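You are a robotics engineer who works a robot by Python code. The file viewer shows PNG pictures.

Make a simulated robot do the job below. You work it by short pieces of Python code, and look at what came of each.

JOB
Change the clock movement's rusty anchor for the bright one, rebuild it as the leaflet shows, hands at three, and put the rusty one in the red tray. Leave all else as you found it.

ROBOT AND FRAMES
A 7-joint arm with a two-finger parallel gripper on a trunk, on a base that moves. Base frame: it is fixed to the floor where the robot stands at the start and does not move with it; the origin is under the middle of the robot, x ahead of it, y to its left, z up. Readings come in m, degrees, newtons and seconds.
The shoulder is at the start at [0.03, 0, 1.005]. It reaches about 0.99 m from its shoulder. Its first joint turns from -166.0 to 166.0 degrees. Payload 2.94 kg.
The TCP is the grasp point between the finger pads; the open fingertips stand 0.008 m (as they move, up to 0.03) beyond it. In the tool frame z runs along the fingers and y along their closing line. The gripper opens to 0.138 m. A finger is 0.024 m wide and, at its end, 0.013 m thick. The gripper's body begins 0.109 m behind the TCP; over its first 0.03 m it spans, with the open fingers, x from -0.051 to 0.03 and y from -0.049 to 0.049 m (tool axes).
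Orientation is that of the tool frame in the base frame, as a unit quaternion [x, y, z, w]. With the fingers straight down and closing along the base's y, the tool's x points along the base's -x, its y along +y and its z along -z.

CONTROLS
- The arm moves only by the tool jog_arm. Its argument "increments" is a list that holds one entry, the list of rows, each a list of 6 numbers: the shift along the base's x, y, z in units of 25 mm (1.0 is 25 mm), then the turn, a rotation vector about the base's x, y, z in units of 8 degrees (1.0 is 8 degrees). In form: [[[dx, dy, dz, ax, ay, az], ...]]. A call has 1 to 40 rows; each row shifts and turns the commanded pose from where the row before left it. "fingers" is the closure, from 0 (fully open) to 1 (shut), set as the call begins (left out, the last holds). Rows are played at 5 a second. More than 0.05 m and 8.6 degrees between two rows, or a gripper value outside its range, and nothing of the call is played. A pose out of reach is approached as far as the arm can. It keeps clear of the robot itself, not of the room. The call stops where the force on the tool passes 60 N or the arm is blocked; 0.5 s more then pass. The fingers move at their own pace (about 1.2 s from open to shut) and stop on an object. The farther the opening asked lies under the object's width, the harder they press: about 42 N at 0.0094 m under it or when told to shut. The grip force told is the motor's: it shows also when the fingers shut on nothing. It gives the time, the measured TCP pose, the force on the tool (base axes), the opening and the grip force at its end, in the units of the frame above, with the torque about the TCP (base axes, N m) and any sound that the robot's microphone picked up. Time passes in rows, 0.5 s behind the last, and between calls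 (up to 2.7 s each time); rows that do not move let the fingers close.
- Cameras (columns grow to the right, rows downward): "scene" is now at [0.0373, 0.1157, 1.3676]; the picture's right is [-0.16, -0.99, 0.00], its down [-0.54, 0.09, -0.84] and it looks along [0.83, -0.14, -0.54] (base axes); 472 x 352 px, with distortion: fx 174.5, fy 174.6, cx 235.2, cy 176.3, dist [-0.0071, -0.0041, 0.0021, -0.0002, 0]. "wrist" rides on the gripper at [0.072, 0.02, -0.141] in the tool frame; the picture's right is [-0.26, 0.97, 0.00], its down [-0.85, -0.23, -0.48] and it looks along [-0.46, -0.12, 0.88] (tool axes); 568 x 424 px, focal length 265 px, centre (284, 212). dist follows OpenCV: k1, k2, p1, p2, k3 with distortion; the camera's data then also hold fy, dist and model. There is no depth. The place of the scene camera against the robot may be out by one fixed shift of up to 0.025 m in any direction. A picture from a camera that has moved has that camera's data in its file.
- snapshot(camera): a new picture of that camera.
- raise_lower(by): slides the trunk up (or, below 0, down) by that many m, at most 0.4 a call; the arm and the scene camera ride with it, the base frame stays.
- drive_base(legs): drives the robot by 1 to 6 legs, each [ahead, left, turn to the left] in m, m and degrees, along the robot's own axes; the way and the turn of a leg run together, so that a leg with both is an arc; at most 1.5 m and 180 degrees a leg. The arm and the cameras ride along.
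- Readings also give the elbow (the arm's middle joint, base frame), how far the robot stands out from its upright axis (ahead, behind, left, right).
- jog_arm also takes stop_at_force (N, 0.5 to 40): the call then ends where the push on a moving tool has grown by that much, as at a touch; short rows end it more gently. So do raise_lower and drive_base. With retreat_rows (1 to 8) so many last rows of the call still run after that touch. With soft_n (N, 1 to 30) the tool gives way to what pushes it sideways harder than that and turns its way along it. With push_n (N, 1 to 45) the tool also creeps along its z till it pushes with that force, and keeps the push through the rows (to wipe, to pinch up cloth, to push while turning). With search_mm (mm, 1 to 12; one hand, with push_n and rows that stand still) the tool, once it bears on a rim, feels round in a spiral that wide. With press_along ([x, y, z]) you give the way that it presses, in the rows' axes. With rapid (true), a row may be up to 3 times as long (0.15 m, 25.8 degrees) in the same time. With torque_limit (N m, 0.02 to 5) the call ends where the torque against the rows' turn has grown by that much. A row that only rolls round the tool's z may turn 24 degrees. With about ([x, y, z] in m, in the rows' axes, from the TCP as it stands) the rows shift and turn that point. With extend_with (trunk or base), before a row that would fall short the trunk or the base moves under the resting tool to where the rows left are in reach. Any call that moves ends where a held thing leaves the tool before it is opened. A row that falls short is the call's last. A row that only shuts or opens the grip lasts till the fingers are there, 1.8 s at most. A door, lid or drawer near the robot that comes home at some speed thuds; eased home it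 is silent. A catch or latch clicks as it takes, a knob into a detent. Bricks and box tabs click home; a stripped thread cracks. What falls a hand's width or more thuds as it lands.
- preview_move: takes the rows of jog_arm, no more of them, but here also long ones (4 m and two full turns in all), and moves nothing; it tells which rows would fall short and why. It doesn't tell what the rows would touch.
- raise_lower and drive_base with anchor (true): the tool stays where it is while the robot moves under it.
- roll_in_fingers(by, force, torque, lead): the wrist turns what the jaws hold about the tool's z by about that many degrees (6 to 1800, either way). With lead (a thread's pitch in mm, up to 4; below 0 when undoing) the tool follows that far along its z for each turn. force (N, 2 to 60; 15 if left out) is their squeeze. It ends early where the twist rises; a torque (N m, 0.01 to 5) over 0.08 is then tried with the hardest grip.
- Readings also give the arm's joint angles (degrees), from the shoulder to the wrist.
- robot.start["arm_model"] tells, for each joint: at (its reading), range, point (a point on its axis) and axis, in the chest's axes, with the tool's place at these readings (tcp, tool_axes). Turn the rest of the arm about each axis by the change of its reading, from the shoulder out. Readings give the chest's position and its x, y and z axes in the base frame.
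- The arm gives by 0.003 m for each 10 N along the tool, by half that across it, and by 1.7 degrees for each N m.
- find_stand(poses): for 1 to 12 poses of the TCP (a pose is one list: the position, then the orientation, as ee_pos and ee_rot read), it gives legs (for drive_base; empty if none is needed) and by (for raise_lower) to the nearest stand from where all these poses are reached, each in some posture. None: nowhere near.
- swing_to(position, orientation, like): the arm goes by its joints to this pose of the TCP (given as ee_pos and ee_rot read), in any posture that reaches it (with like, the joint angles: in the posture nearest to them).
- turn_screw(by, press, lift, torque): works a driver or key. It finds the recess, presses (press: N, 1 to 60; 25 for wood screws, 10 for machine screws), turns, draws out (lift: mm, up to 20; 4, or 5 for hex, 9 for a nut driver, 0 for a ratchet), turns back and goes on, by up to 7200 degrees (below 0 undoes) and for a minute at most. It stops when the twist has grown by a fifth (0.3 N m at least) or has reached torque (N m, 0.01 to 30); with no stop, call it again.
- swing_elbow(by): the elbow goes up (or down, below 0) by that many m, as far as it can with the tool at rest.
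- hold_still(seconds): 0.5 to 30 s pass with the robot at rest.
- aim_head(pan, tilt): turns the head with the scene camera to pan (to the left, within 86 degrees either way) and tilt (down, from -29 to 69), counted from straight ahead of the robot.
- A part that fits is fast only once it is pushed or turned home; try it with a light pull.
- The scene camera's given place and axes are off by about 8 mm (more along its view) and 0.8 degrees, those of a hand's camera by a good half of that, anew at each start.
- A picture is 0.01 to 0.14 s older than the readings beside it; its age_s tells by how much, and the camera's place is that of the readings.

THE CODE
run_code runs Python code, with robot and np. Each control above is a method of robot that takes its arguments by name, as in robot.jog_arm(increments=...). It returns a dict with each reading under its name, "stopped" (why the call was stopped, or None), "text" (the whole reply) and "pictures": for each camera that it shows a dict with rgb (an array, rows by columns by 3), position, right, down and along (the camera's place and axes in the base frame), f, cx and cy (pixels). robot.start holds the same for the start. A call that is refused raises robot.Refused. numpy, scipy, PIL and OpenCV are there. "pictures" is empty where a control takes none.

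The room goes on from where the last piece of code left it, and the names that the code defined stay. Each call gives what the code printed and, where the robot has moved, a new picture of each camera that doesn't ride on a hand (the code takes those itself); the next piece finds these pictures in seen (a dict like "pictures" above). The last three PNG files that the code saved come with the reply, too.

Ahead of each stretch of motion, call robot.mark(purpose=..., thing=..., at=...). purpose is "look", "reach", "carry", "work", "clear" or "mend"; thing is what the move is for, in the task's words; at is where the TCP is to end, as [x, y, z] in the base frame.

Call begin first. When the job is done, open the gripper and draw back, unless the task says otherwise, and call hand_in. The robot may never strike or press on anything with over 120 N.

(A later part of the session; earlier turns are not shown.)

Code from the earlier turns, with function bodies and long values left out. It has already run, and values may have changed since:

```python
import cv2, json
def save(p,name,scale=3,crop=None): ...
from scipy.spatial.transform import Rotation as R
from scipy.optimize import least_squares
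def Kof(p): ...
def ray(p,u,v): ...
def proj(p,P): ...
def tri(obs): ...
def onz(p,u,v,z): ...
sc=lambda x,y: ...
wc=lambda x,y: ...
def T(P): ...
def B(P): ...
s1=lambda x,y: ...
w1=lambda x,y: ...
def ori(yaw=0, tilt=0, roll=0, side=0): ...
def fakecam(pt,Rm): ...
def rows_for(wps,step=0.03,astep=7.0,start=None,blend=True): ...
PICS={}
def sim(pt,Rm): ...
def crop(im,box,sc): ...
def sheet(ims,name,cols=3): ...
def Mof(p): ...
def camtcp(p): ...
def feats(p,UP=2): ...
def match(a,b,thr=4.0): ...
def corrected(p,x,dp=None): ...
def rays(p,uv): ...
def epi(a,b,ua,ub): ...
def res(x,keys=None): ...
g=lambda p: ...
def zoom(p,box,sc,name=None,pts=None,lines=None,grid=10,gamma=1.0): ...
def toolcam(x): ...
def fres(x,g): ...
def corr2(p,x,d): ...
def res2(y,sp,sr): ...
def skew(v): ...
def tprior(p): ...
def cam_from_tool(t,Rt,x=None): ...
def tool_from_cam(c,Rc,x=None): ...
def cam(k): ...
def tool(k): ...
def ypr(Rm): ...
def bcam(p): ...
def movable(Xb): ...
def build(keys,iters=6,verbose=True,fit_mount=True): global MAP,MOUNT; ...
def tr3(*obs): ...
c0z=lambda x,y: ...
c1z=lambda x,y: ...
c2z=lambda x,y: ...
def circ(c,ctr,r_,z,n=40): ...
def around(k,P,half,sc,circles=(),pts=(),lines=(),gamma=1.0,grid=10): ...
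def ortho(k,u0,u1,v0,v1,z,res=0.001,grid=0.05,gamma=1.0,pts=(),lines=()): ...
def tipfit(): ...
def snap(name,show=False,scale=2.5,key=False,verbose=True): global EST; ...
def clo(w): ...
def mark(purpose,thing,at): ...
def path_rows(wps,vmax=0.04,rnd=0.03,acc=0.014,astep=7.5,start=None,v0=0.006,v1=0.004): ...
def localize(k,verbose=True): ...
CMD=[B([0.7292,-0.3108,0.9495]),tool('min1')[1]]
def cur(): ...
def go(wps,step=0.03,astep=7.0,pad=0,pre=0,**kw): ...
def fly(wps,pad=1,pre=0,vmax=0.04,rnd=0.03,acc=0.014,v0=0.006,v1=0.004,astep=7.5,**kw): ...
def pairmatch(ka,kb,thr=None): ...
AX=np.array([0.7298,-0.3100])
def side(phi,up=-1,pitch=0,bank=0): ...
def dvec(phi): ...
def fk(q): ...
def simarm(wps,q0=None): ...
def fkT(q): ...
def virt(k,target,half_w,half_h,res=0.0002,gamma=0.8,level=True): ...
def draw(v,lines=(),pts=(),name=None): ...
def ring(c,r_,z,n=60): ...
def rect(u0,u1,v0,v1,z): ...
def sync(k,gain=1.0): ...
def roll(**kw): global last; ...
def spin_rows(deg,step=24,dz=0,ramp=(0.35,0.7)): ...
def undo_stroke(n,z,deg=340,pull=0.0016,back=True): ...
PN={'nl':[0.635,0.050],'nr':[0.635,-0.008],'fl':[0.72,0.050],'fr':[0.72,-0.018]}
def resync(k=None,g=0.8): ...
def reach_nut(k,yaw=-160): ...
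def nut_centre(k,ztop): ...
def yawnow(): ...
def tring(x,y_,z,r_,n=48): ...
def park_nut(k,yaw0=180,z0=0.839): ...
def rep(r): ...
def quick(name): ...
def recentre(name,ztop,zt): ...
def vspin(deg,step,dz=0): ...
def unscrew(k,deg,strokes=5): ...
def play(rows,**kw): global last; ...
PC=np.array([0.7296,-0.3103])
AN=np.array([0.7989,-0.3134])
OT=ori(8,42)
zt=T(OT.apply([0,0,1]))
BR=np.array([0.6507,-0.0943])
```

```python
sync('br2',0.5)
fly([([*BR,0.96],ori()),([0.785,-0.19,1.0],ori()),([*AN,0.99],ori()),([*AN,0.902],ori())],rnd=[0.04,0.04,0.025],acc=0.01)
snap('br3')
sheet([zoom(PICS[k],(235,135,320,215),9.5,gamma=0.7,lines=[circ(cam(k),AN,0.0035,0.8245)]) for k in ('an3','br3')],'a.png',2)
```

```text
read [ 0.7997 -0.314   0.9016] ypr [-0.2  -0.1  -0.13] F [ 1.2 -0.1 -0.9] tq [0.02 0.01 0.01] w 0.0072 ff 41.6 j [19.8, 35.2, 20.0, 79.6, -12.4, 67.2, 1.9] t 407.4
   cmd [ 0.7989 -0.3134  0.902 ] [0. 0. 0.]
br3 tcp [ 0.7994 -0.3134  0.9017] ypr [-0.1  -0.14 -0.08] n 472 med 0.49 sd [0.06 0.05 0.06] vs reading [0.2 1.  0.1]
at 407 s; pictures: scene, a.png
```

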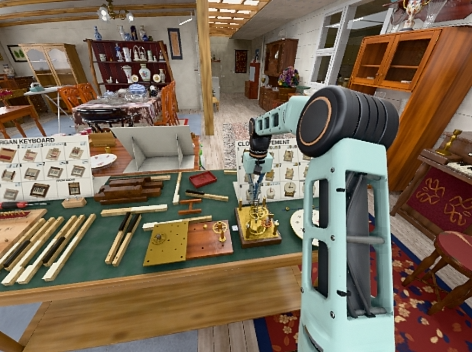

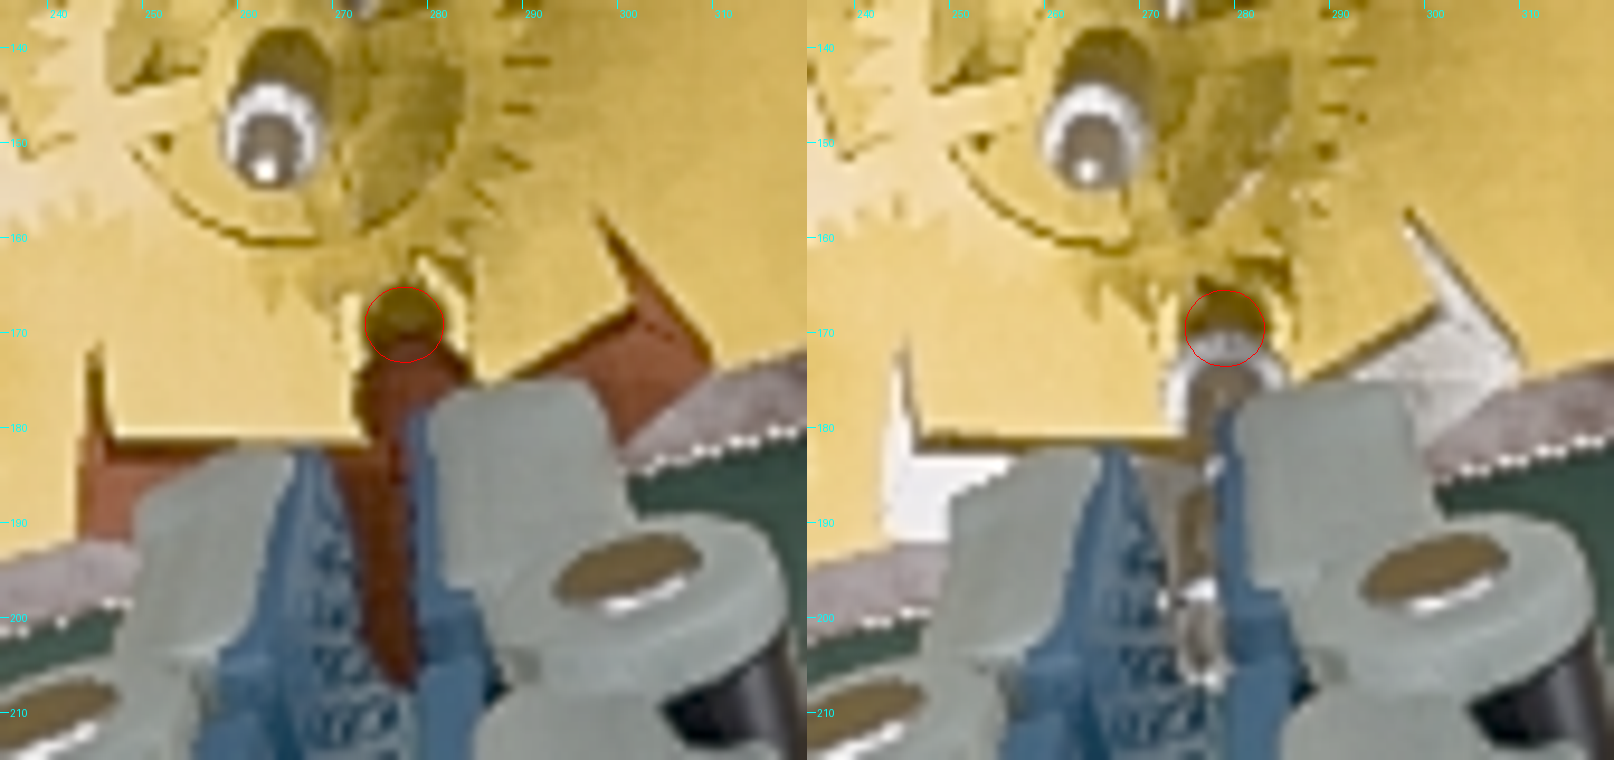

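```python
sync('br3')
go([([*AN,0.8835],ori())],step=0.0015,stop_at_force=4)
snap('br4')
print('rusty was seated at',tool('an2')[0])
sheet([zoom(PICS[k],(235,135,320,215),9.5,gamma=0.7) for k in ('an2','br4')],'a.png',2)
```

```text
read [ 0.7999 -0.3131  0.8873] ypr [-0.2  -0.1  -0.13] F [ 0.  -1.3 -0.7] tq [0.02 0.03 0.01] w 0.0072 ff 41.8 j [20.9, 36.3, 21.6, 80.7, -13.9, 65.5, 2.9] t 410.5
    ["stopped in row 13: the force on the tool changed by as much as was asked; the commanded pose now lies on the row's line, as far along as the tool got"]
   cmd [ 0.799  -0.3134  0.8873] [0. 0. 0.]
br4 tcp [ 0.7994 -0.3138  0.8875] ypr [-0.11 -0.12 -0.04] n 398 med 0.53 sd [0.07 0.05 0.07] vs reading [-0.1 -0.8  0. ]
rusty was seated at [ 0.799  -0.3133  0.8876]
at 410 s; pictures: scene, a.png
```

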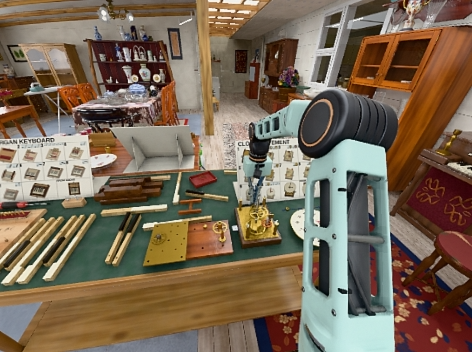

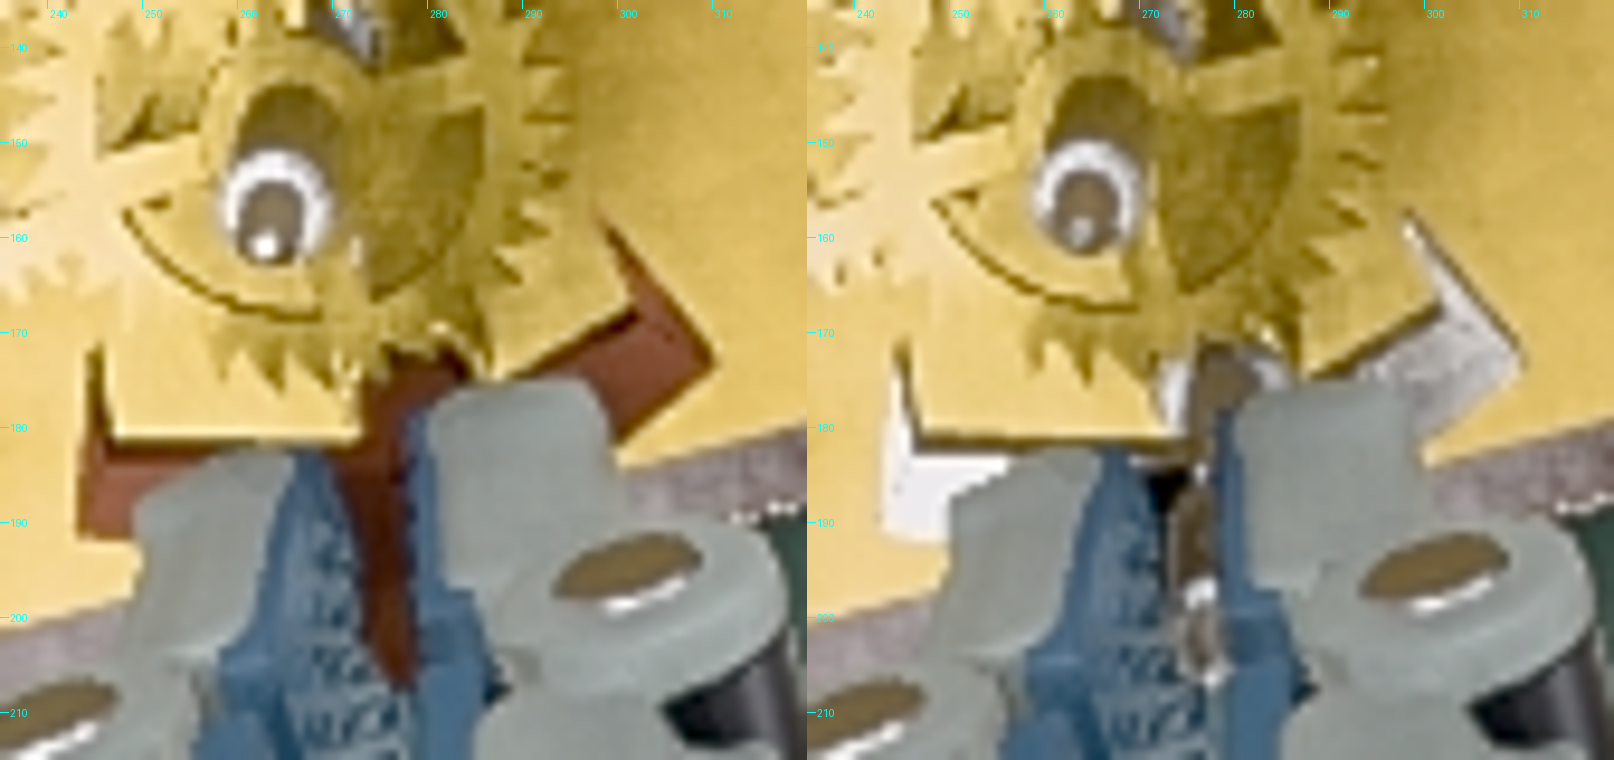

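```python
mark('clear','bright anchor',[0.78,-0.305,0.985])
go([],pad=2,fingers=clo(0.021))
snap('br5')
fly([([*AN,0.95],ori()),([0.78,-0.30,0.985],ori())],vmax=0.025,rnd=0.015)
snap('br6',key=True)
PIV={'anchor':(0.7987,-0.3133),'escape':(0.7688,-0.3133),'third':(0.7505,-0.3382),'fly':(0.7063,-0.3568),'idler':(0.689,-0.3388),'barrel':(0.6892,-0.296)}
pts=[[*p,0.878] for p in PIV.values()]+[[*AX,0.938]]
around('br6',[0.735,-0.315,0.87],85,7,circles=[(p,0.0035,0.870) for p in PIV.values()],pts=pts).save('a.png')
around('br5',[*AN,0.86],50,9,circles=[(AN,0.0035,0.870)],pts=[[*AN,z] for z in(0.853,0.878)],gamma=0.8).save('b.png')
```

```text
read [ 0.7998 -0.3131  0.8872] ypr [-0.2  -0.1  -0.13] F [-0.8 -0.8  0.6] tq [0.03 0.02 0.  ] w 0.0201 ff 0.0 j [21.0, 36.3, 21.6, 80.7, -13.9, 65.5, 2.9] t 411.2
    ['mean force: [0.04, 0.06, 0.0]']
   cmd [ 0.799  -0.3134  0.8873] [0. 0. 0.]
br5 tcp [ 0.7994 -0.3138  0.8873] ypr [-0.1  -0.16 -0.06] n 448 med 0.54 sd [0.06 0.05 0.07] vs reading [-0.1 -0.8 -0.1]
read [ 0.7803 -0.3017  0.9841] ypr [-0.2  -0.23 -0.03] F [0.2 0.8 0.4] tq [ 0.01 -0.01 -0.02] w 0.0201 ff 0.4 j [20.7, 28.7, 22.5, 76.4, -10.9, 76.8, 2.1] t 412.9
   cmd [ 0.78  -0.3    0.985] [0. 0. 0.]
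br6 tcp [ 0.7809 -0.3014  0.9853] ypr [-0.1  -0.19 -0.07] n 830 med 0.41 sd [0.05 0.04 0.05] vs reading [0.6 0.3 0.2]
at 413 s; pictures: scene, a.png, b.png
```

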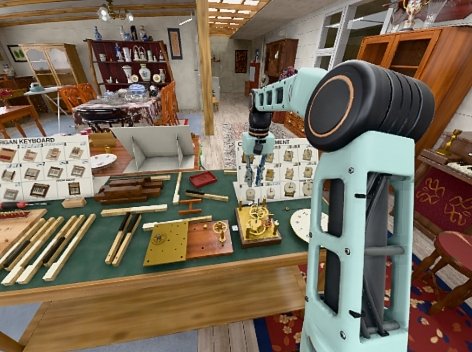

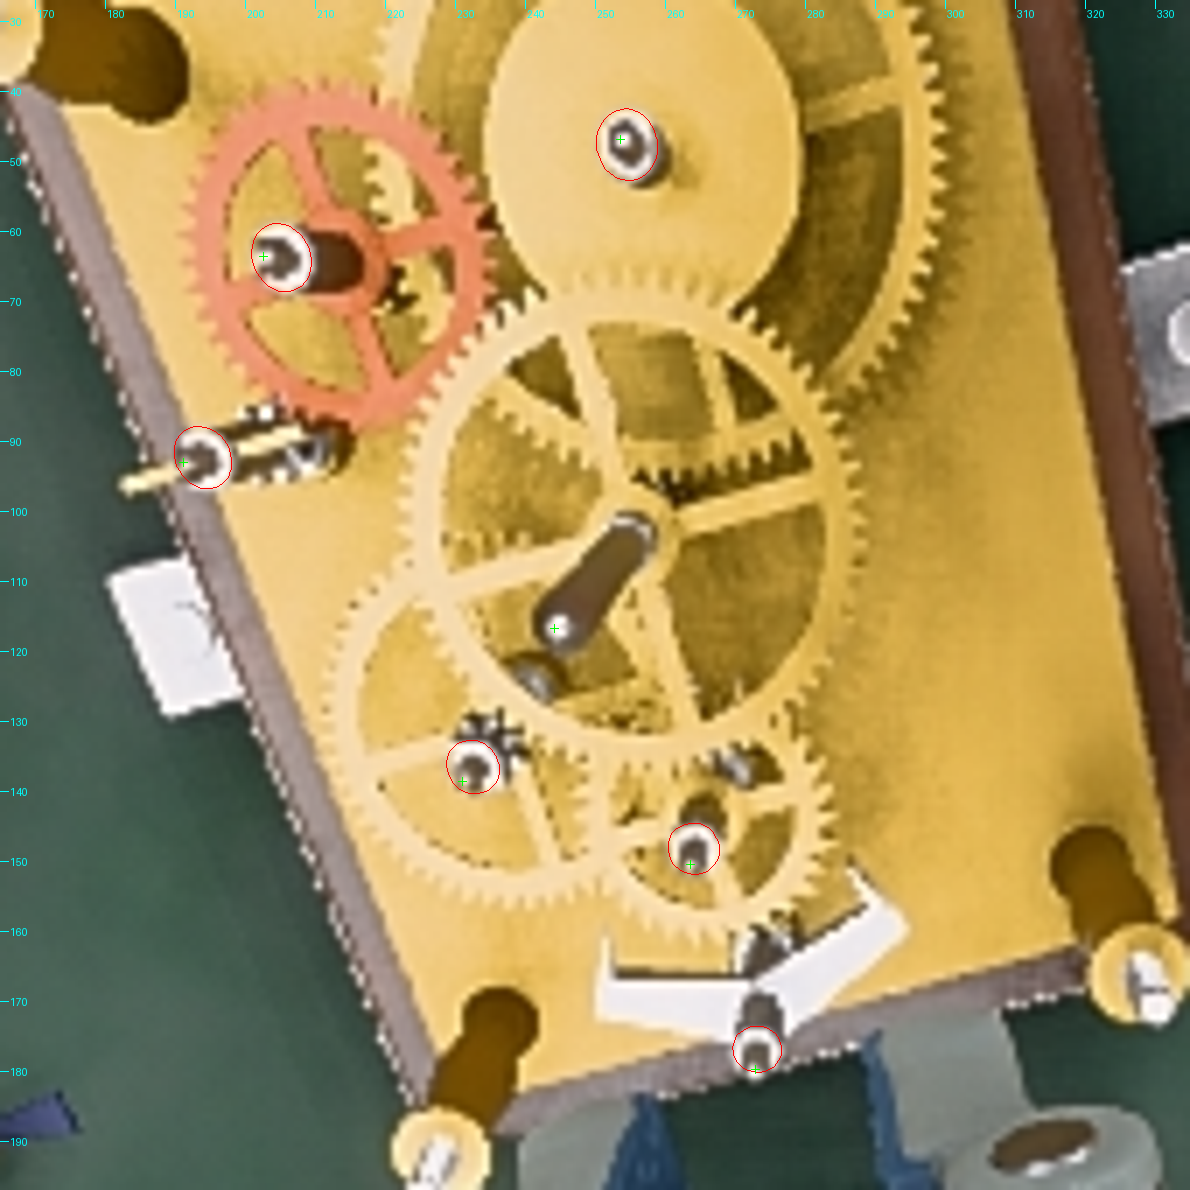

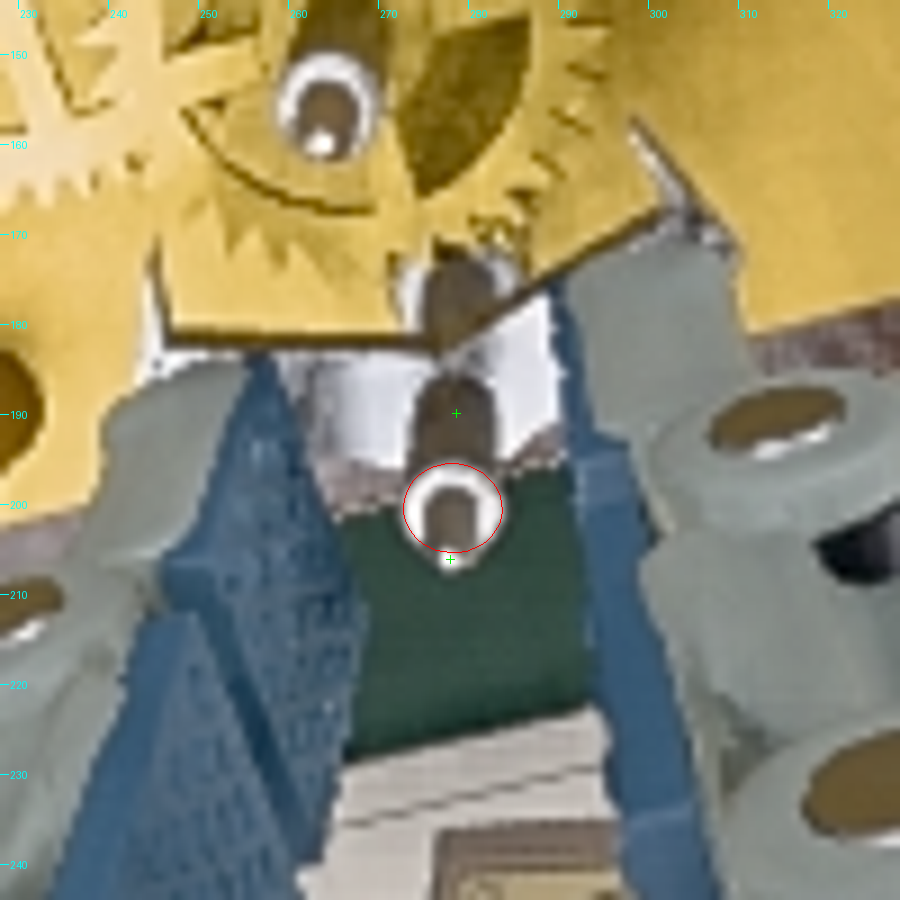

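```python
from scipy import ndimage as ni
sync('br6',0.5)
mark('reach','front plate',[0.6875,0.0235,0.814])
fly([([0.76,-0.2,1.0],ori()),([0.6875,0.0235,0.96],ori()),([0.6875,0.0235,0.83],ori())],rnd=[0.04,0.05],fingers=0.0,acc=0.011)
snap('pl8')
HOLES=np.array([*PIV.values(),(0.7294,-0.3101),(0.791,-0.3364),(0.7293,-0.3638),(0.700,-0.2583),(0.6577,-0.2581),(0.6575,-0.362),(0.8016,-0.2583),(0.8015,-0.3623)]);HOLES=np.c_[HOLES,np.full(len(HOLES),0.8755)]
def hole_px(rgb,uv,rad):
    x0,y0=int(uv[0]),int(uv[1]);h=int(rad+5)
    if x0<h or y0<h or x0+h>=568 or y0+h>=424: return None
    sub=np.asarray(rgb)[y0-h:y0+h+1,x0-h:x0+h+1].astype(np.float32);sub=cv2.resize(sub,None,fx=4,fy=4,interpolation=cv2.INTER_LINEAR)
    face=np.median(np.r_[sub[0],sub[-1],sub[:,0],sub[:,-1]],0);d=np.linalg.norm(sub-face,axis=2)
    m=d>max(30,0.42*np.percentile(d,93));m=ni.binary_fill_holes(ni.binary_closing(m,iterations=3));lab,nn=ni.label(m)
    if not nn: return None
    sz=ni.sum(m,lab,range(1,nn+1));j=int(np.argmax(sz));mm=lab==j+1
    if mm[0].any() or mm[-1].any() or mm[:,0].any() or mm[:,-1].any(): return None
    cnt=max(cv2.findContours(mm.astype(np.uint8),cv2.RETR_EXTERNAL,cv2.CHAIN_APPROX_NONE)[0],key=len);M=cv2.moments(cv2.convexHull(cnt))
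    return np.array([x0-h+(M['m10']/M['m00']+0.5)/4,y0-h+(M['m01']/M['m00']+0.5)/4])
c2=cam('pl2');MODEL=[]
for H in HOLES:
    q=hole_px(PICS['pl5']['rgb'],proj(c2,H)[0],7);MODEL.append(onz(c2,*q,0.8755) if q is not None else H)
MODEL=np.array(MODEL);print(((MODEL-HOLES)[:,:2]*1000).round(1).T)
CEN=np.array([0.7294,-0.3101,0.8755])
def plate_pose(k,guess,skip=()):
    """shift and turn of the plate from its seated pose, as seen in picture k"""
    c=cam(k);x=np.r_[guess,0,0,0]
    f=lambda x,M:R.from_rotvec(x[3:],degrees=True).apply(M-CEN)+CEN+x[:3]
    for it in range(2):
        uv=proj(c,f(x,MODEL));obs=[(i,hole_px(c['rgb'],uv[i],7)) for i in range(len(MODEL)) if i not in skip];obs=[(i,q) for i,q in obs if q is not None]
        I=[i for i,_ in obs];Q=np.array([q for _,q in obs])
        so=least_squares(lambda x:(proj(c,f(x,MODEL[I]))-Q).ravel(),x,loss='soft_l1',f_scale=0.2,x_scale=[.001]*3+[1]*3);x=so.x
    print('  plate',k,'shift',(x[:3]*1000).round(2),'rot',x[3:].round(2),'n',len(I),'res',np.abs(so.fun).mean().round(2),'centre-tcp',((CEN+x[:3]-tool(k)[0])*1000).round(2));return x
print('ref centre-tcp',(CEN-tool('pl2')[0])*1000)
for k in('pl3','pl5','pl7'): plate_pose(k,tool(k)[0]-tool('pl2')[0],skip=(6,10,11) if k=='pl3' else ())
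x=plate_pose('pl8',tool('pl7')[0]-tool('pl2')[0])
```

```text
read [0.6891 0.0241 0.8305] ypr [-0.09  0.24 -0.08] F [-0.4 -0.4  0.2] tq [-0.   -0.04 -0.02] w 0.138 ff 0.0 j [-12.7, 35.8, 25.5, 93.4, -17.8, 55.1, 44.6] t 416.3
   cmd [0.6875 0.0235 0.83  ] [0. 0. 0.]
pl8 tcp [0.6881 0.0241 0.8302] ypr [-0.15  0.26 -0.12] n 88 med 0.77 sd [0.42 0.32 0.38] vs reading [-0.4 -0.1 -0. ]
   weak -> readings [0.6885 0.0242 0.8303] [-0.17  0.26 -0.12]
[[-0.4 -0.5 -0.4  0.  -0.2 -0.3  0.  -0.3 -0.8 -0.2  0.3 -0.  -0.6 -0.8]
 [-0.7 -0.6 -0.5 -0.7 -0.6 -0.6 -0.6 -0.5 -3.4 -0.6 -0.5 -0.2 -1.2 -0.6]]
ref centre-tcp [ 0.8731  0.7168 -2.2548]
  plate pl3 shift [ 0.61  0.25 12.88] rot [ 0.05  0.03 -0.08] n 11 res 1.14 centre-tcp [ 0.83  0.72 -2.02]
  plate pl5 shift [-41.39 335.56 -51.36] rot [0.07 0.08 0.35] n 14 res 0.33 centre-tcp [ 0.86  0.73 -2.23]
  plate pl7 shift [-40.74 334.11 -62.96] rot [ 0.17 -0.19  0.35] n 14 res 0.41 centre-tcp [ 0.59  0.49 -1.45]
  plate pl8 shift [-41.47 335.19 -62.67] rot [ 0.16 -0.15  0.27] n 14 res 0.37 centre-tcp [ -0.61   0.85 -17.42]
at 416 s; pictures: scene
```

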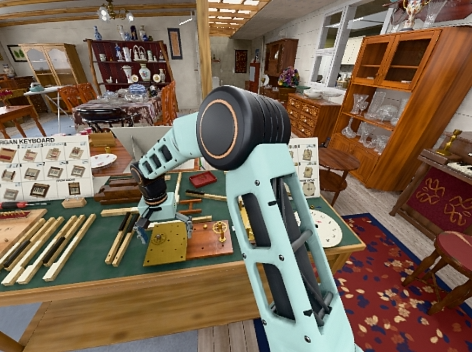

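```python
MODEL[8]=HOLES[8]+[-0.0003,-0.0006,0]
sync('pl8');tp=tool('pl8')[0]+[-0.0009,0.0001,-0.0152]
fly([(tp,ori(0.15))],vmax=0.008,stop_at_force=5,pad=0)
go([],pad=2,fingers=clo(0.118))
snap('pl9');plate_pose('pl9',tool('pl7')[0]-tool('pl2')[0],skip=(8,))
mark('carry','front plate',[*PC,0.8777])
fly([([*tp[:2],0.98],ori()),([*PC,0.995],ori()),([*PC,0.952],ori())],rnd=[0.05,0.02],vmax=0.035,acc=0.009,pad=2)
snap('pl10',show=True);x=plate_pose('pl10',tool('pl10')[0]-tool('pl2')[0],skip=(8,))
around('pl10',[*AX,0.94],25,16,pts=[[*AX,0.938]],circles=[(AX,0.003,0.9465)]).save('a.png')
```

```text
read [0.6875 0.0248 0.8155] ypr [-0.21  0.24 -0.08] F [-0.2 -0.   0.6] tq [-0.01  0.    0.01] w 0.138 ff 0.0 j [-13.1, 36.9, 24.9, 94.3, -18.3, 53.2, 45.2] t 417.2
   cmd [0.6876 0.0243 0.8151] [0.15 0.   0.  ]
read [0.6873 0.0243 0.816 ] ypr [-0.21  0.15 -0.21] F [-1.4 -2.2  4. ] tq [ 0.21 -0.06 -0.04] w 0.1302 ff 41.9 j [-13.2, 36.9, 24.9, 94.2, -18.4, 53.4, 45.2] t 418.2
    ['mean force: [-0.14, -0.29, 1.52]']
   cmd [0.6876 0.0243 0.8151] [0.15 0.   0.  ]
pl9 tcp [0.687  0.0247 0.8161] ypr [-0.15  0.24 -0.18] n 72 med 0.78 sd [0.4  0.29 0.33] vs reading [-0.2  0.7 -0.2]
   weak -> readings [0.6872 0.0239 0.8164] [-0.14  0.23 -0.26]
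  plate pl9 shift [-41.25 334.75 -63.13] rot [ 0.05 -0.12  0.32] n 13 res 0.08 centre-tcp [ 0.97  0.72 -4.01]
read [ 0.7299 -0.311   0.9501] ypr [-0.09  0.    0.  ] F [-0.6 -0.  -6.8] tq [-0.01 -0.03  0.  ] w 0.1296 ff 41.8 j [22.9, 21.6, 19.9, 92.3, -7.8, 67.5, -0.9] t 422.3
    ['mean force: [0.08, 0.13, -8.04]']
   cmd [ 0.7296 -0.3103  0.952 ] [0. 0. 0.]
pl10 tcp [ 0.7297 -0.3114  0.9507] ypr [-0.16 -0.   -0.07] n 577 med 0.36 sd [0.06 0.06 0.04] vs reading [ 0.3 -0.6  0.6]
  plate pl10 shift [ 1.27 -0.55 71.32] rot [ 0.22 -0.33  0.27] n 13 res 0.12 centre-tcp [ 1.    0.76 -3.87]
at 422 s; pictures: scene, pl10.png, a.png
```

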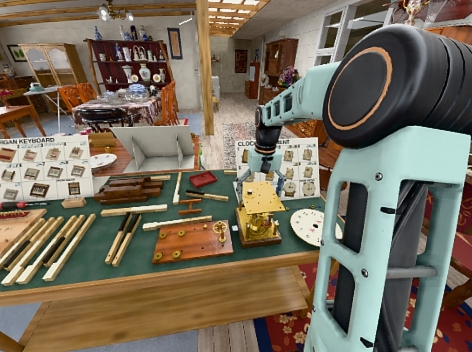

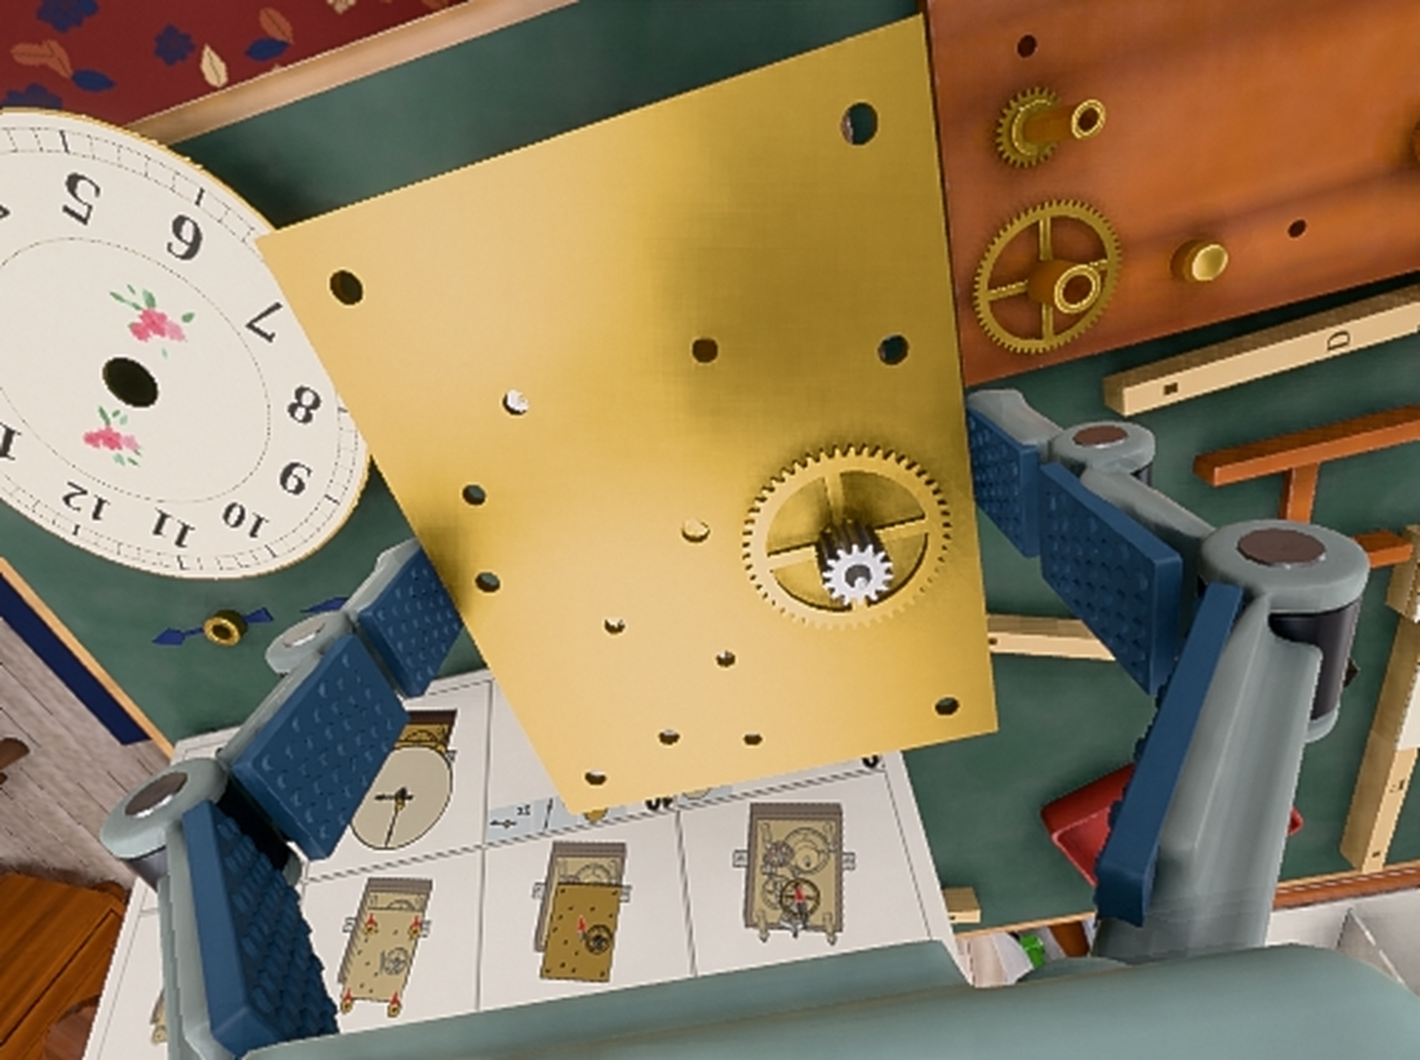

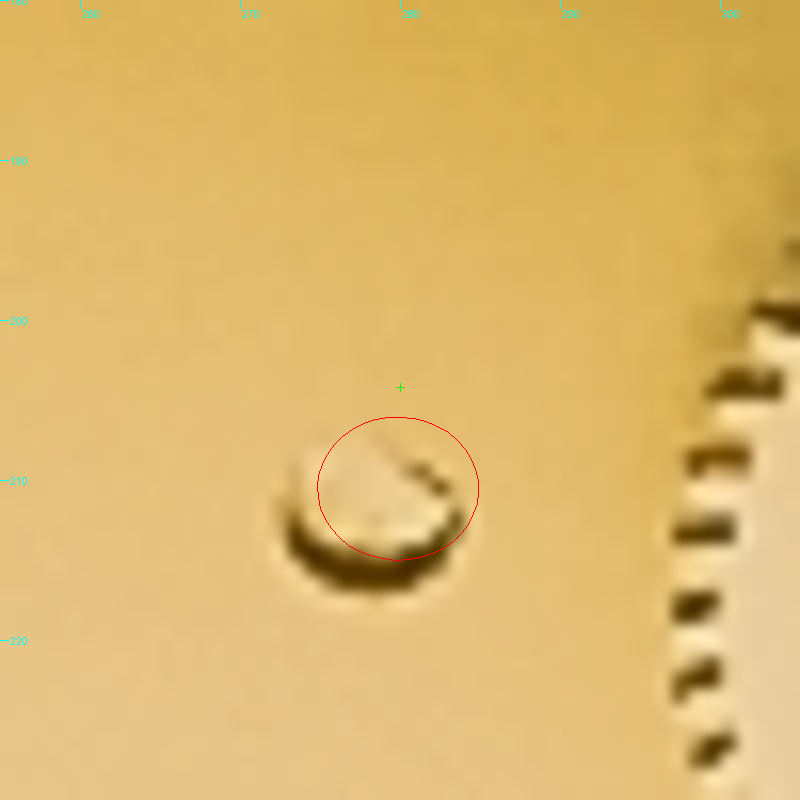

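```python
def nudge(d,rv=(0,0,0)):
    return (T(CMD[0])+np.array(d),R.from_rotvec(B(rv),degrees=True)*CMD[1])
w1_=nudge([-0.0011,0.0009,-0.003],[-0.18,0.28,-0.25]);w2_=(w1_[0]+[0,0,-0.018],w1_[1])
go([w1_,w2_],step=[0.0015,0.003],stop_at_force=3)
snap('pl11');x=plate_pose('pl11',tool('pl11')[0]-tool('pl2')[0]+[0,0,-0.0016],skip=(6,8))
around('pl11',[*AX,0.93],25,16,pts=[[*AX,0.938]]).save('a.png')
```

```text
read [ 0.7301 -0.3101  0.9294] ypr [-0.09  0.    0.  ] F [ 0.3 -0.3 -7.2] tq [-0.02  0.01  0.01] w 0.1296 ff 42.1 j [22.5, 22.6, 19.6, 94.4, -8.3, 64.4, -0.4] t 424.6
   cmd [ 0.7285 -0.3094  0.931 ] [-0.25  0.28 -0.18]
pl11 tcp [ 0.7293 -0.3104  0.9298] ypr [-0.16  0.01 -0.07] n 559 med 0.35 sd [0.05 0.06 0.04] vs reading [ 0.1 -0.4 -0.5]
  plate pl11 shift [ 0.9   0.45 50.37] rot [ 0.28 -0.3   0.28] n 12 res 0.08 centre-tcp [ 0.99  0.72 -3.9 ]
at 425 s; pictures: scene, a.png
```

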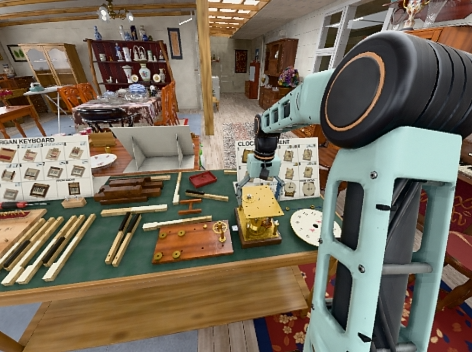

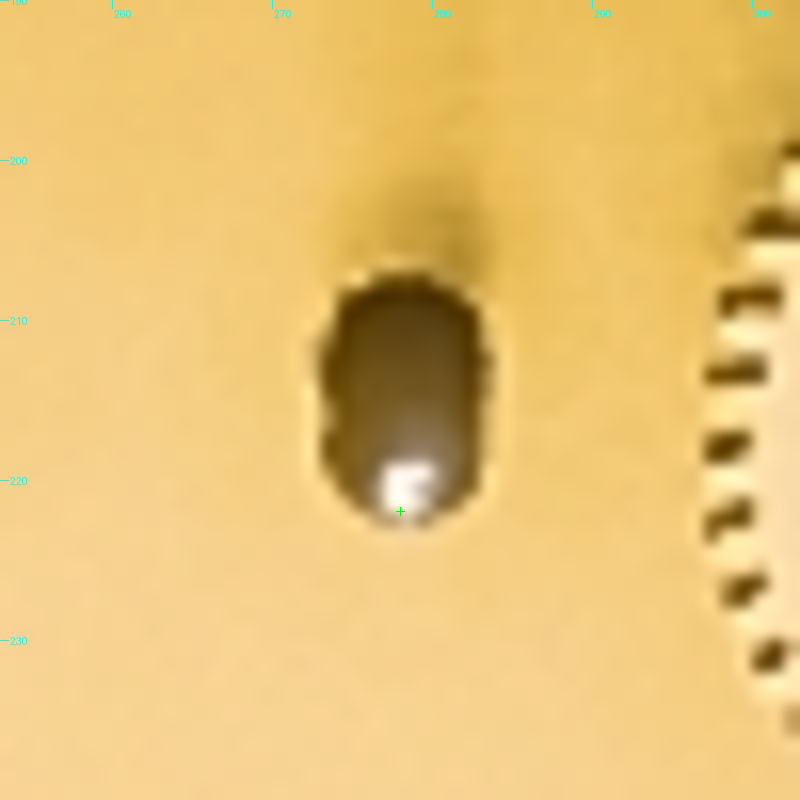

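```python
go([nudge([-0.0004,0,-0.033],[-0.1,0.1,-0.12])],step=0.004,stop_at_force=4)
snap('pl12');x=plate_pose('pl12',tool('pl12')[0]-tool('pl2')[0]+[0,0,-0.0016],skip=(6,8,10,11))
c_=cam('pl12');sheet([around('pl12',[*h[:2],0.89],14,14,pts=[[*h[:2],0.886]],circles=[(h,0.0033,0.8755+x[2])]) for h in HOLES[10:]],'a.png',4)
```

```text
read [ 0.7283 -0.311   0.8962] ypr [-0.56  0.47 -0.05] F [ 0.2  0.  -7.9] tq [-0.04  0.01 -0.01] w 0.1296 ff 41.8 j [22.0, 24.8, 18.9, 96.9, -9.1, 60.2, 0.6] t 426.9
   cmd [ 0.7281 -0.3094  0.898 ] [-0.37  0.38 -0.28]
pl12 tcp [ 0.7283 -0.311   0.897 ] ypr [-0.59  0.44 -0.05] n 322 med 0.5 sd [0.07 0.08 0.07] vs reading [-0.   0.   0.3]
  plate pl12 shift [-0.21 -0.1  17.8 ] rot [ 0.31  0.32 -0.17] n 10 res 0.1 centre-tcp [ 0.92  0.79 -3.73]
at 427 s; pictures: scene, a.png
```

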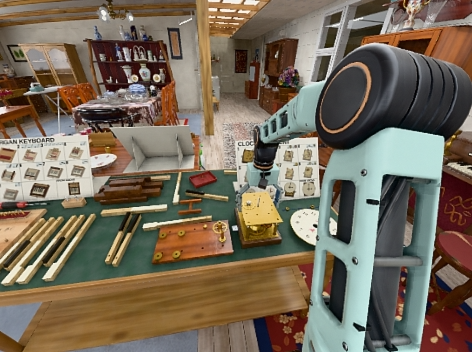

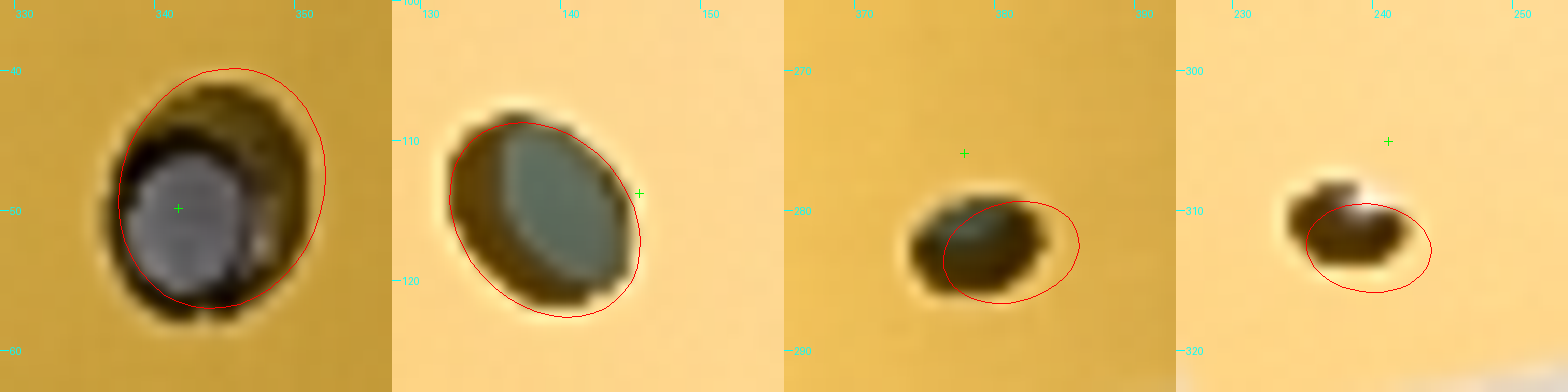

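```python
w1_=nudge([0.0003,0.0005,-0.002],[0,-0.08,0.08]);w2_=(w1_[0]+[0,0,-0.022],w1_[1])
go([w1_,w2_],step=0.001,stop_at_force=5)
snap('pl13',show=True);x=plate_pose('pl13',tool('pl13')[0]-tool('pl2')[0]+[0,0,-0.0016],skip=(6,8,10,11,12,13))
```

```text
read [ 0.7281 -0.3091  0.879 ] ypr [-0.56  0.39 -0.29] F [-1.1 -0.7 -5.7] tq [-0.06 -0.06  0.01] w 0.1299 ff 41.9 j [21.4, 26.1, 18.4, 98.1, -9.7, 57.7, 1.2] t 431.9
    ["stopped in row 23: the force on the tool changed by as much as was asked; the commanded pose now lies on the row's line, as far along as the tool got"]
   cmd [ 0.7284 -0.3089  0.879 ] [-0.29  0.3  -0.28]
pl13 tcp [ 0.7289 -0.3097  0.8793] ypr [-0.54  0.3  -0.19] n 296 med 0.54 sd [0.07 0.07 0.08] vs reading [ 0.5 -0.3 -0.1]
  plate pl13 shift [ 0.45  1.13 -0.32] rot [-0.08 -0.14 -0.14] n 8 res 0.71 centre-tcp [ 0.96  0.72 -4.08]
at 432 s; pictures: scene, pl13.png
```

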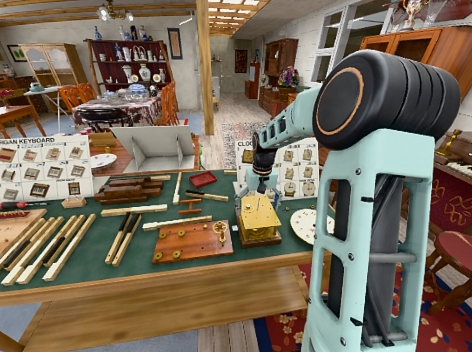

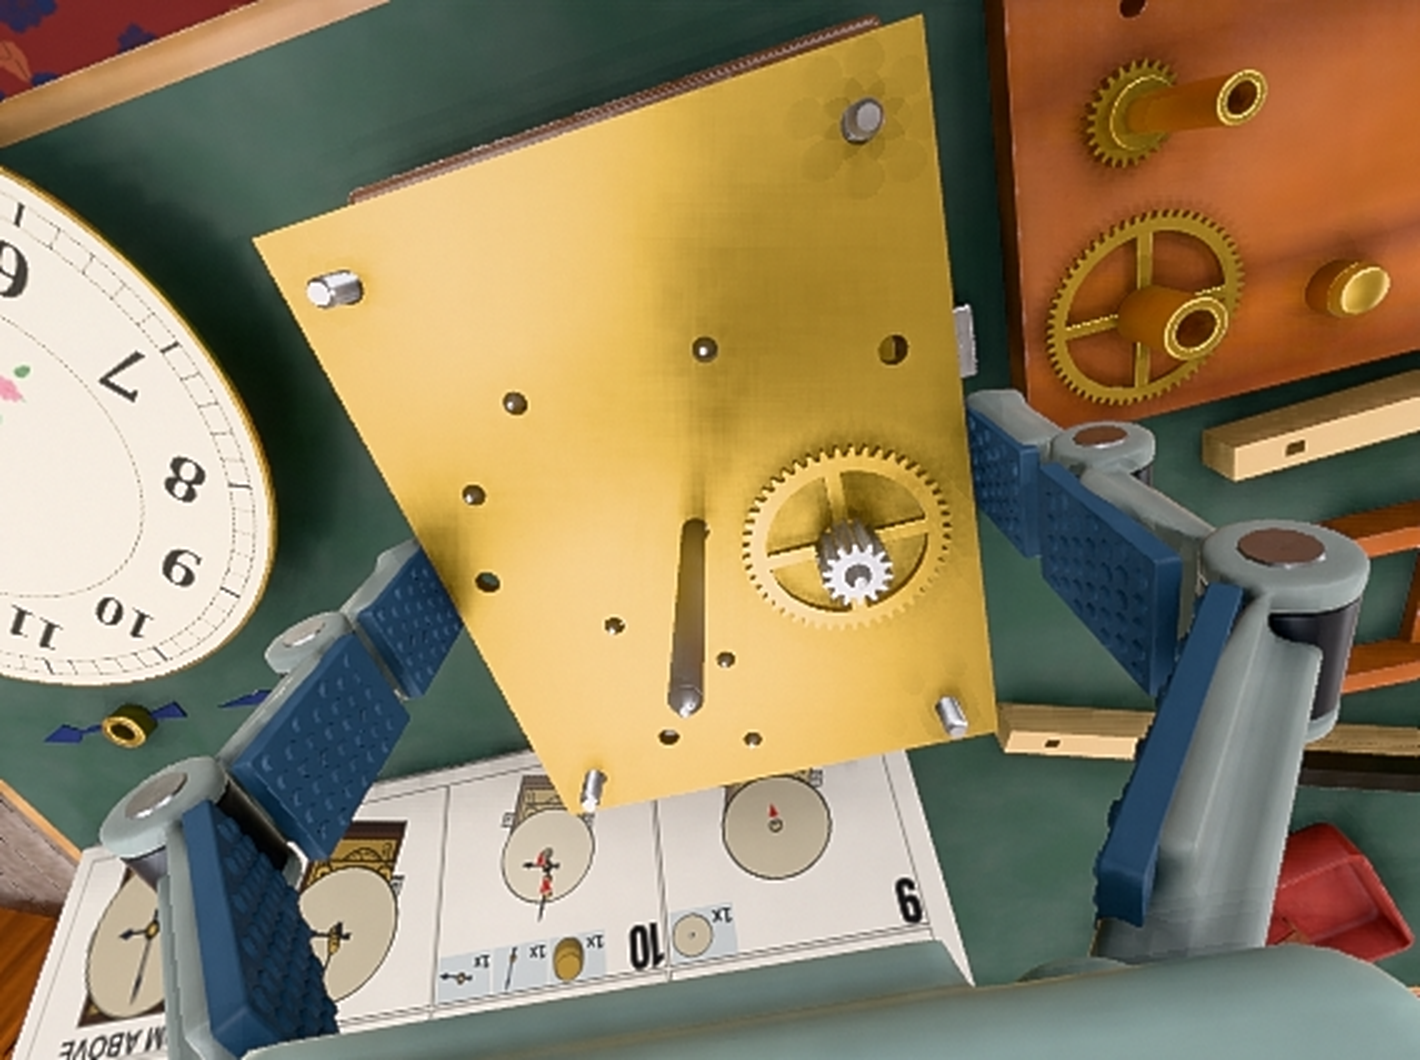

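```python
go([nudge([0,0,-0.002])],pad=1)
mark('clear','front plate',[*PC,0.95])
go([],pad=1,fingers=0.0)
snap('pl14')
x=plate_pose('pl14',np.zeros(3),skip=(6,8,10,11,12,13))
sheet([around(k,[*h[:2],0.8755],9,14,grid=0) for k in('pl2','pl14') for h in HOLES[[0,1,2,3,4,5]]],'a.png',6)
sheet([ortho(k,0.635,0.825,-0.385,-0.235,0.8755,0.00022,0.02,lines=[rect(0.6445,0.8143,-0.3752,-0.2455,0)[:,:2]]) for k in('pl1','pl14')],'b.png',2)
```

```text
read [ 0.7279 -0.3089  0.8789] ypr [-0.56  0.24 -0.08] F [0.3 0.9 1. ] tq [-0.55  0.   -0.12] w 0.1299 ff 41.9 j [21.4, 26.0, 18.4, 98.2, -9.7, 57.5, 1.2] t 432.4
   cmd [ 0.7284 -0.3089  0.877 ] [-0.29  0.3  -0.28]
read [ 0.728  -0.309   0.8792] ypr [-0.68  0.26 -0.19] F [0.3 0.7 0. ] tq [-0.02 -0.    0.07] w 0.1379 ff 0.1 j [21.4, 26.1, 18.4, 98.1, -9.7, 57.6, 1.3] t 433.4
    ['mean force: [-0.18, 0.15, -1.72]']
   cmd [ 0.7284 -0.3089  0.877 ] [-0.29  0.3  -0.28]
pl14 tcp [ 0.7286 -0.3095  0.8796] ypr [-0.57  0.27 -0.18] n 277 med 0.5 sd [0.07 0.09 0.08] vs reading [ 0.4 -0.2  0. ]
  plate pl14 shift [-0.08  1.32 -0.15] rot [ 0.11 -0.12 -0.12] n 8 res 0.68 centre-tcp [ 0.69  0.73 -4.26]
at 433 s; pictures: scene, a.png, b.png
```

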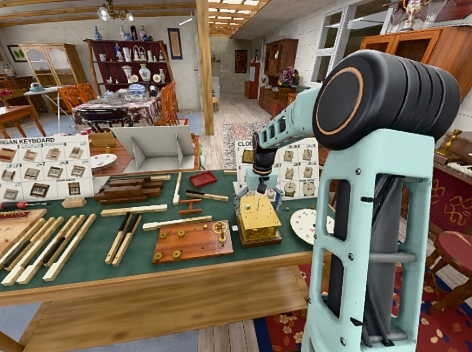

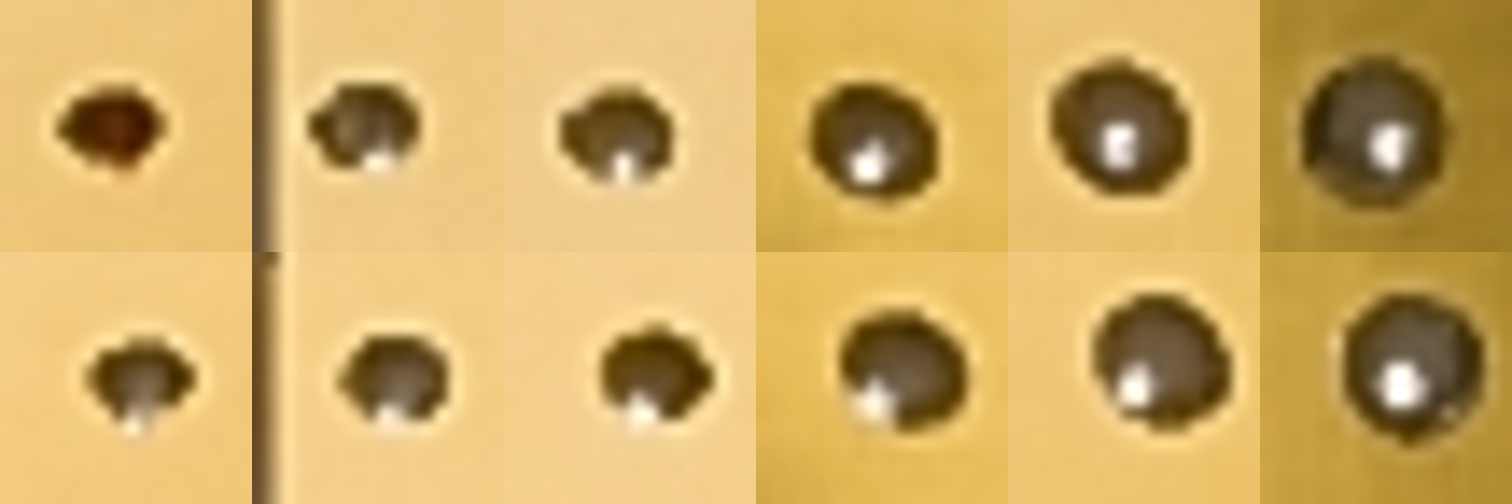

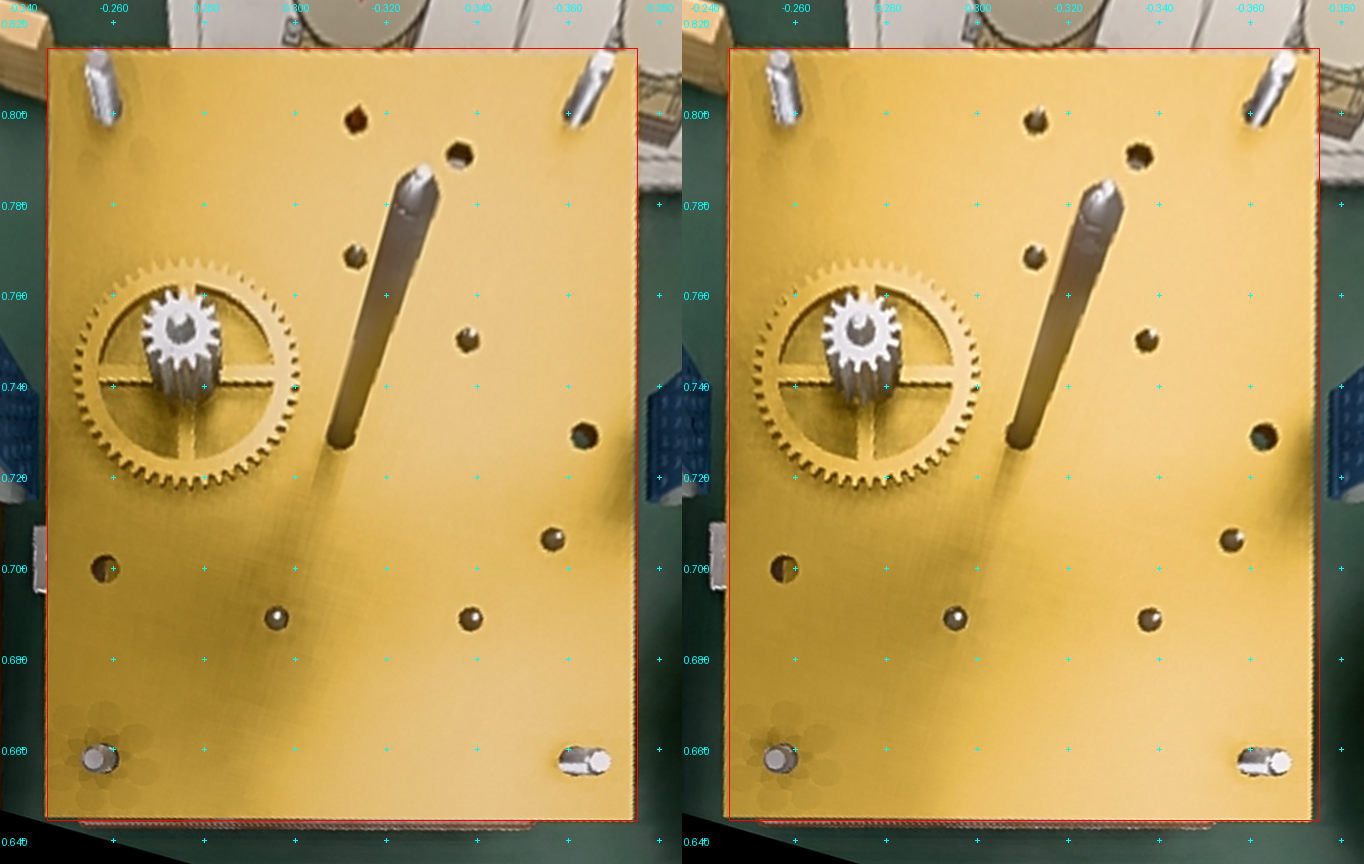

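```python
def bore(k,P,h=11):
    c=cam(k);u,v=proj(c,P)[0];q=hole_px(c['rgb'],(u,v),h-5)
    if q is None: print('   no bore');return None
    X=onz(c,*q,P[2]);print('   bore px',q.round(1),'->',X,'off tcp mm',((X-tool(k)[0])[:2]*1000).round(1));return X
def nut_centre(k,ztop):
    t,Rt=tool(k);X=bore(k,[t[0],t[1],ztop]);return X if X is not None else np.array([t[0],t[1],ztop])
PNM={k:bore(k+'_p1',[*tool(k+'_p1')[0][:2],0.8075]) for k in PN}
resync('pl14',1.0)
k='fr';q=PNM[k][:2]
mark('reach','nut',[*q,0.828])
fly([([*PC,0.93],ori())],pad=0,v1=0.03)
fly([([*PC,1.0],ori()),([*q,0.98],ori()),([*q,0.845],ori())],rnd=[0.03,0.05],v0=0.02,fingers=clo(0.040))
snap('n_fr0',show=True);X=bore('n_fr0',[*q,0.8075])
```

```text
bore px [277.8 199.5] -> [0.6346 0.0506 0.8075] off tcp mm [ 0.  -0.1]
   bore px [277.1 195.5] -> [ 0.6321 -0.0098  0.8075] off tcp mm [-1.8 -0.1]
   bore px [277.8 197.3] -> [0.7189 0.0493 0.8075] off tcp mm [-0.2 -0.1]
   bore px [277.8 199.3] -> [ 0.7205 -0.0171  0.8075] off tcp mm [-0.1 -0.1]
read [ 0.7299 -0.3102  0.9286] ypr [-0.09  0.23  0.03] F [ 0.4 -0.2 -0.3] tq [0.02 0.03 0.  ] w 0.1379 ff 0.2 j [21.8, 22.9, 18.9, 94.2, -8.2, 64.5, -0.5] t 434.5
   cmd [ 0.7296 -0.3103  0.93  ] [0. 0. 0.]
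read [ 0.7189 -0.0184  0.8419] ypr [ 0.38 -0.08 -0.24] F [-0.9 -0.1 -0.3] tq [ 0.01 -0.   -0.01] w 0.0391 ff 0.0 j [-8.6, 35.2, 23.8, 91.5, -16.4, 56.7, 37.4] t 437.7
   cmd [ 0.7205 -0.0171  0.845 ] [ 0.  0. -0.]
n_fr0 tcp [ 0.7199 -0.018   0.8421] ypr [ 0.37 -0.11 -0.18] n 53 med 1.43 sd [0.28 0.24 0.28] vs reading [ 0.6 -0.3 -0.1]
   weak -> readings [ 0.7193 -0.0177  0.8422] [ 0.37 -0.11 -0.19]
   bore px [279.5 189.5] -> [ 0.7188 -0.0169  0.8075] off tcp mm [-0.5  0.9]
at 438 s; pictures: scene, n_fr0.png
```

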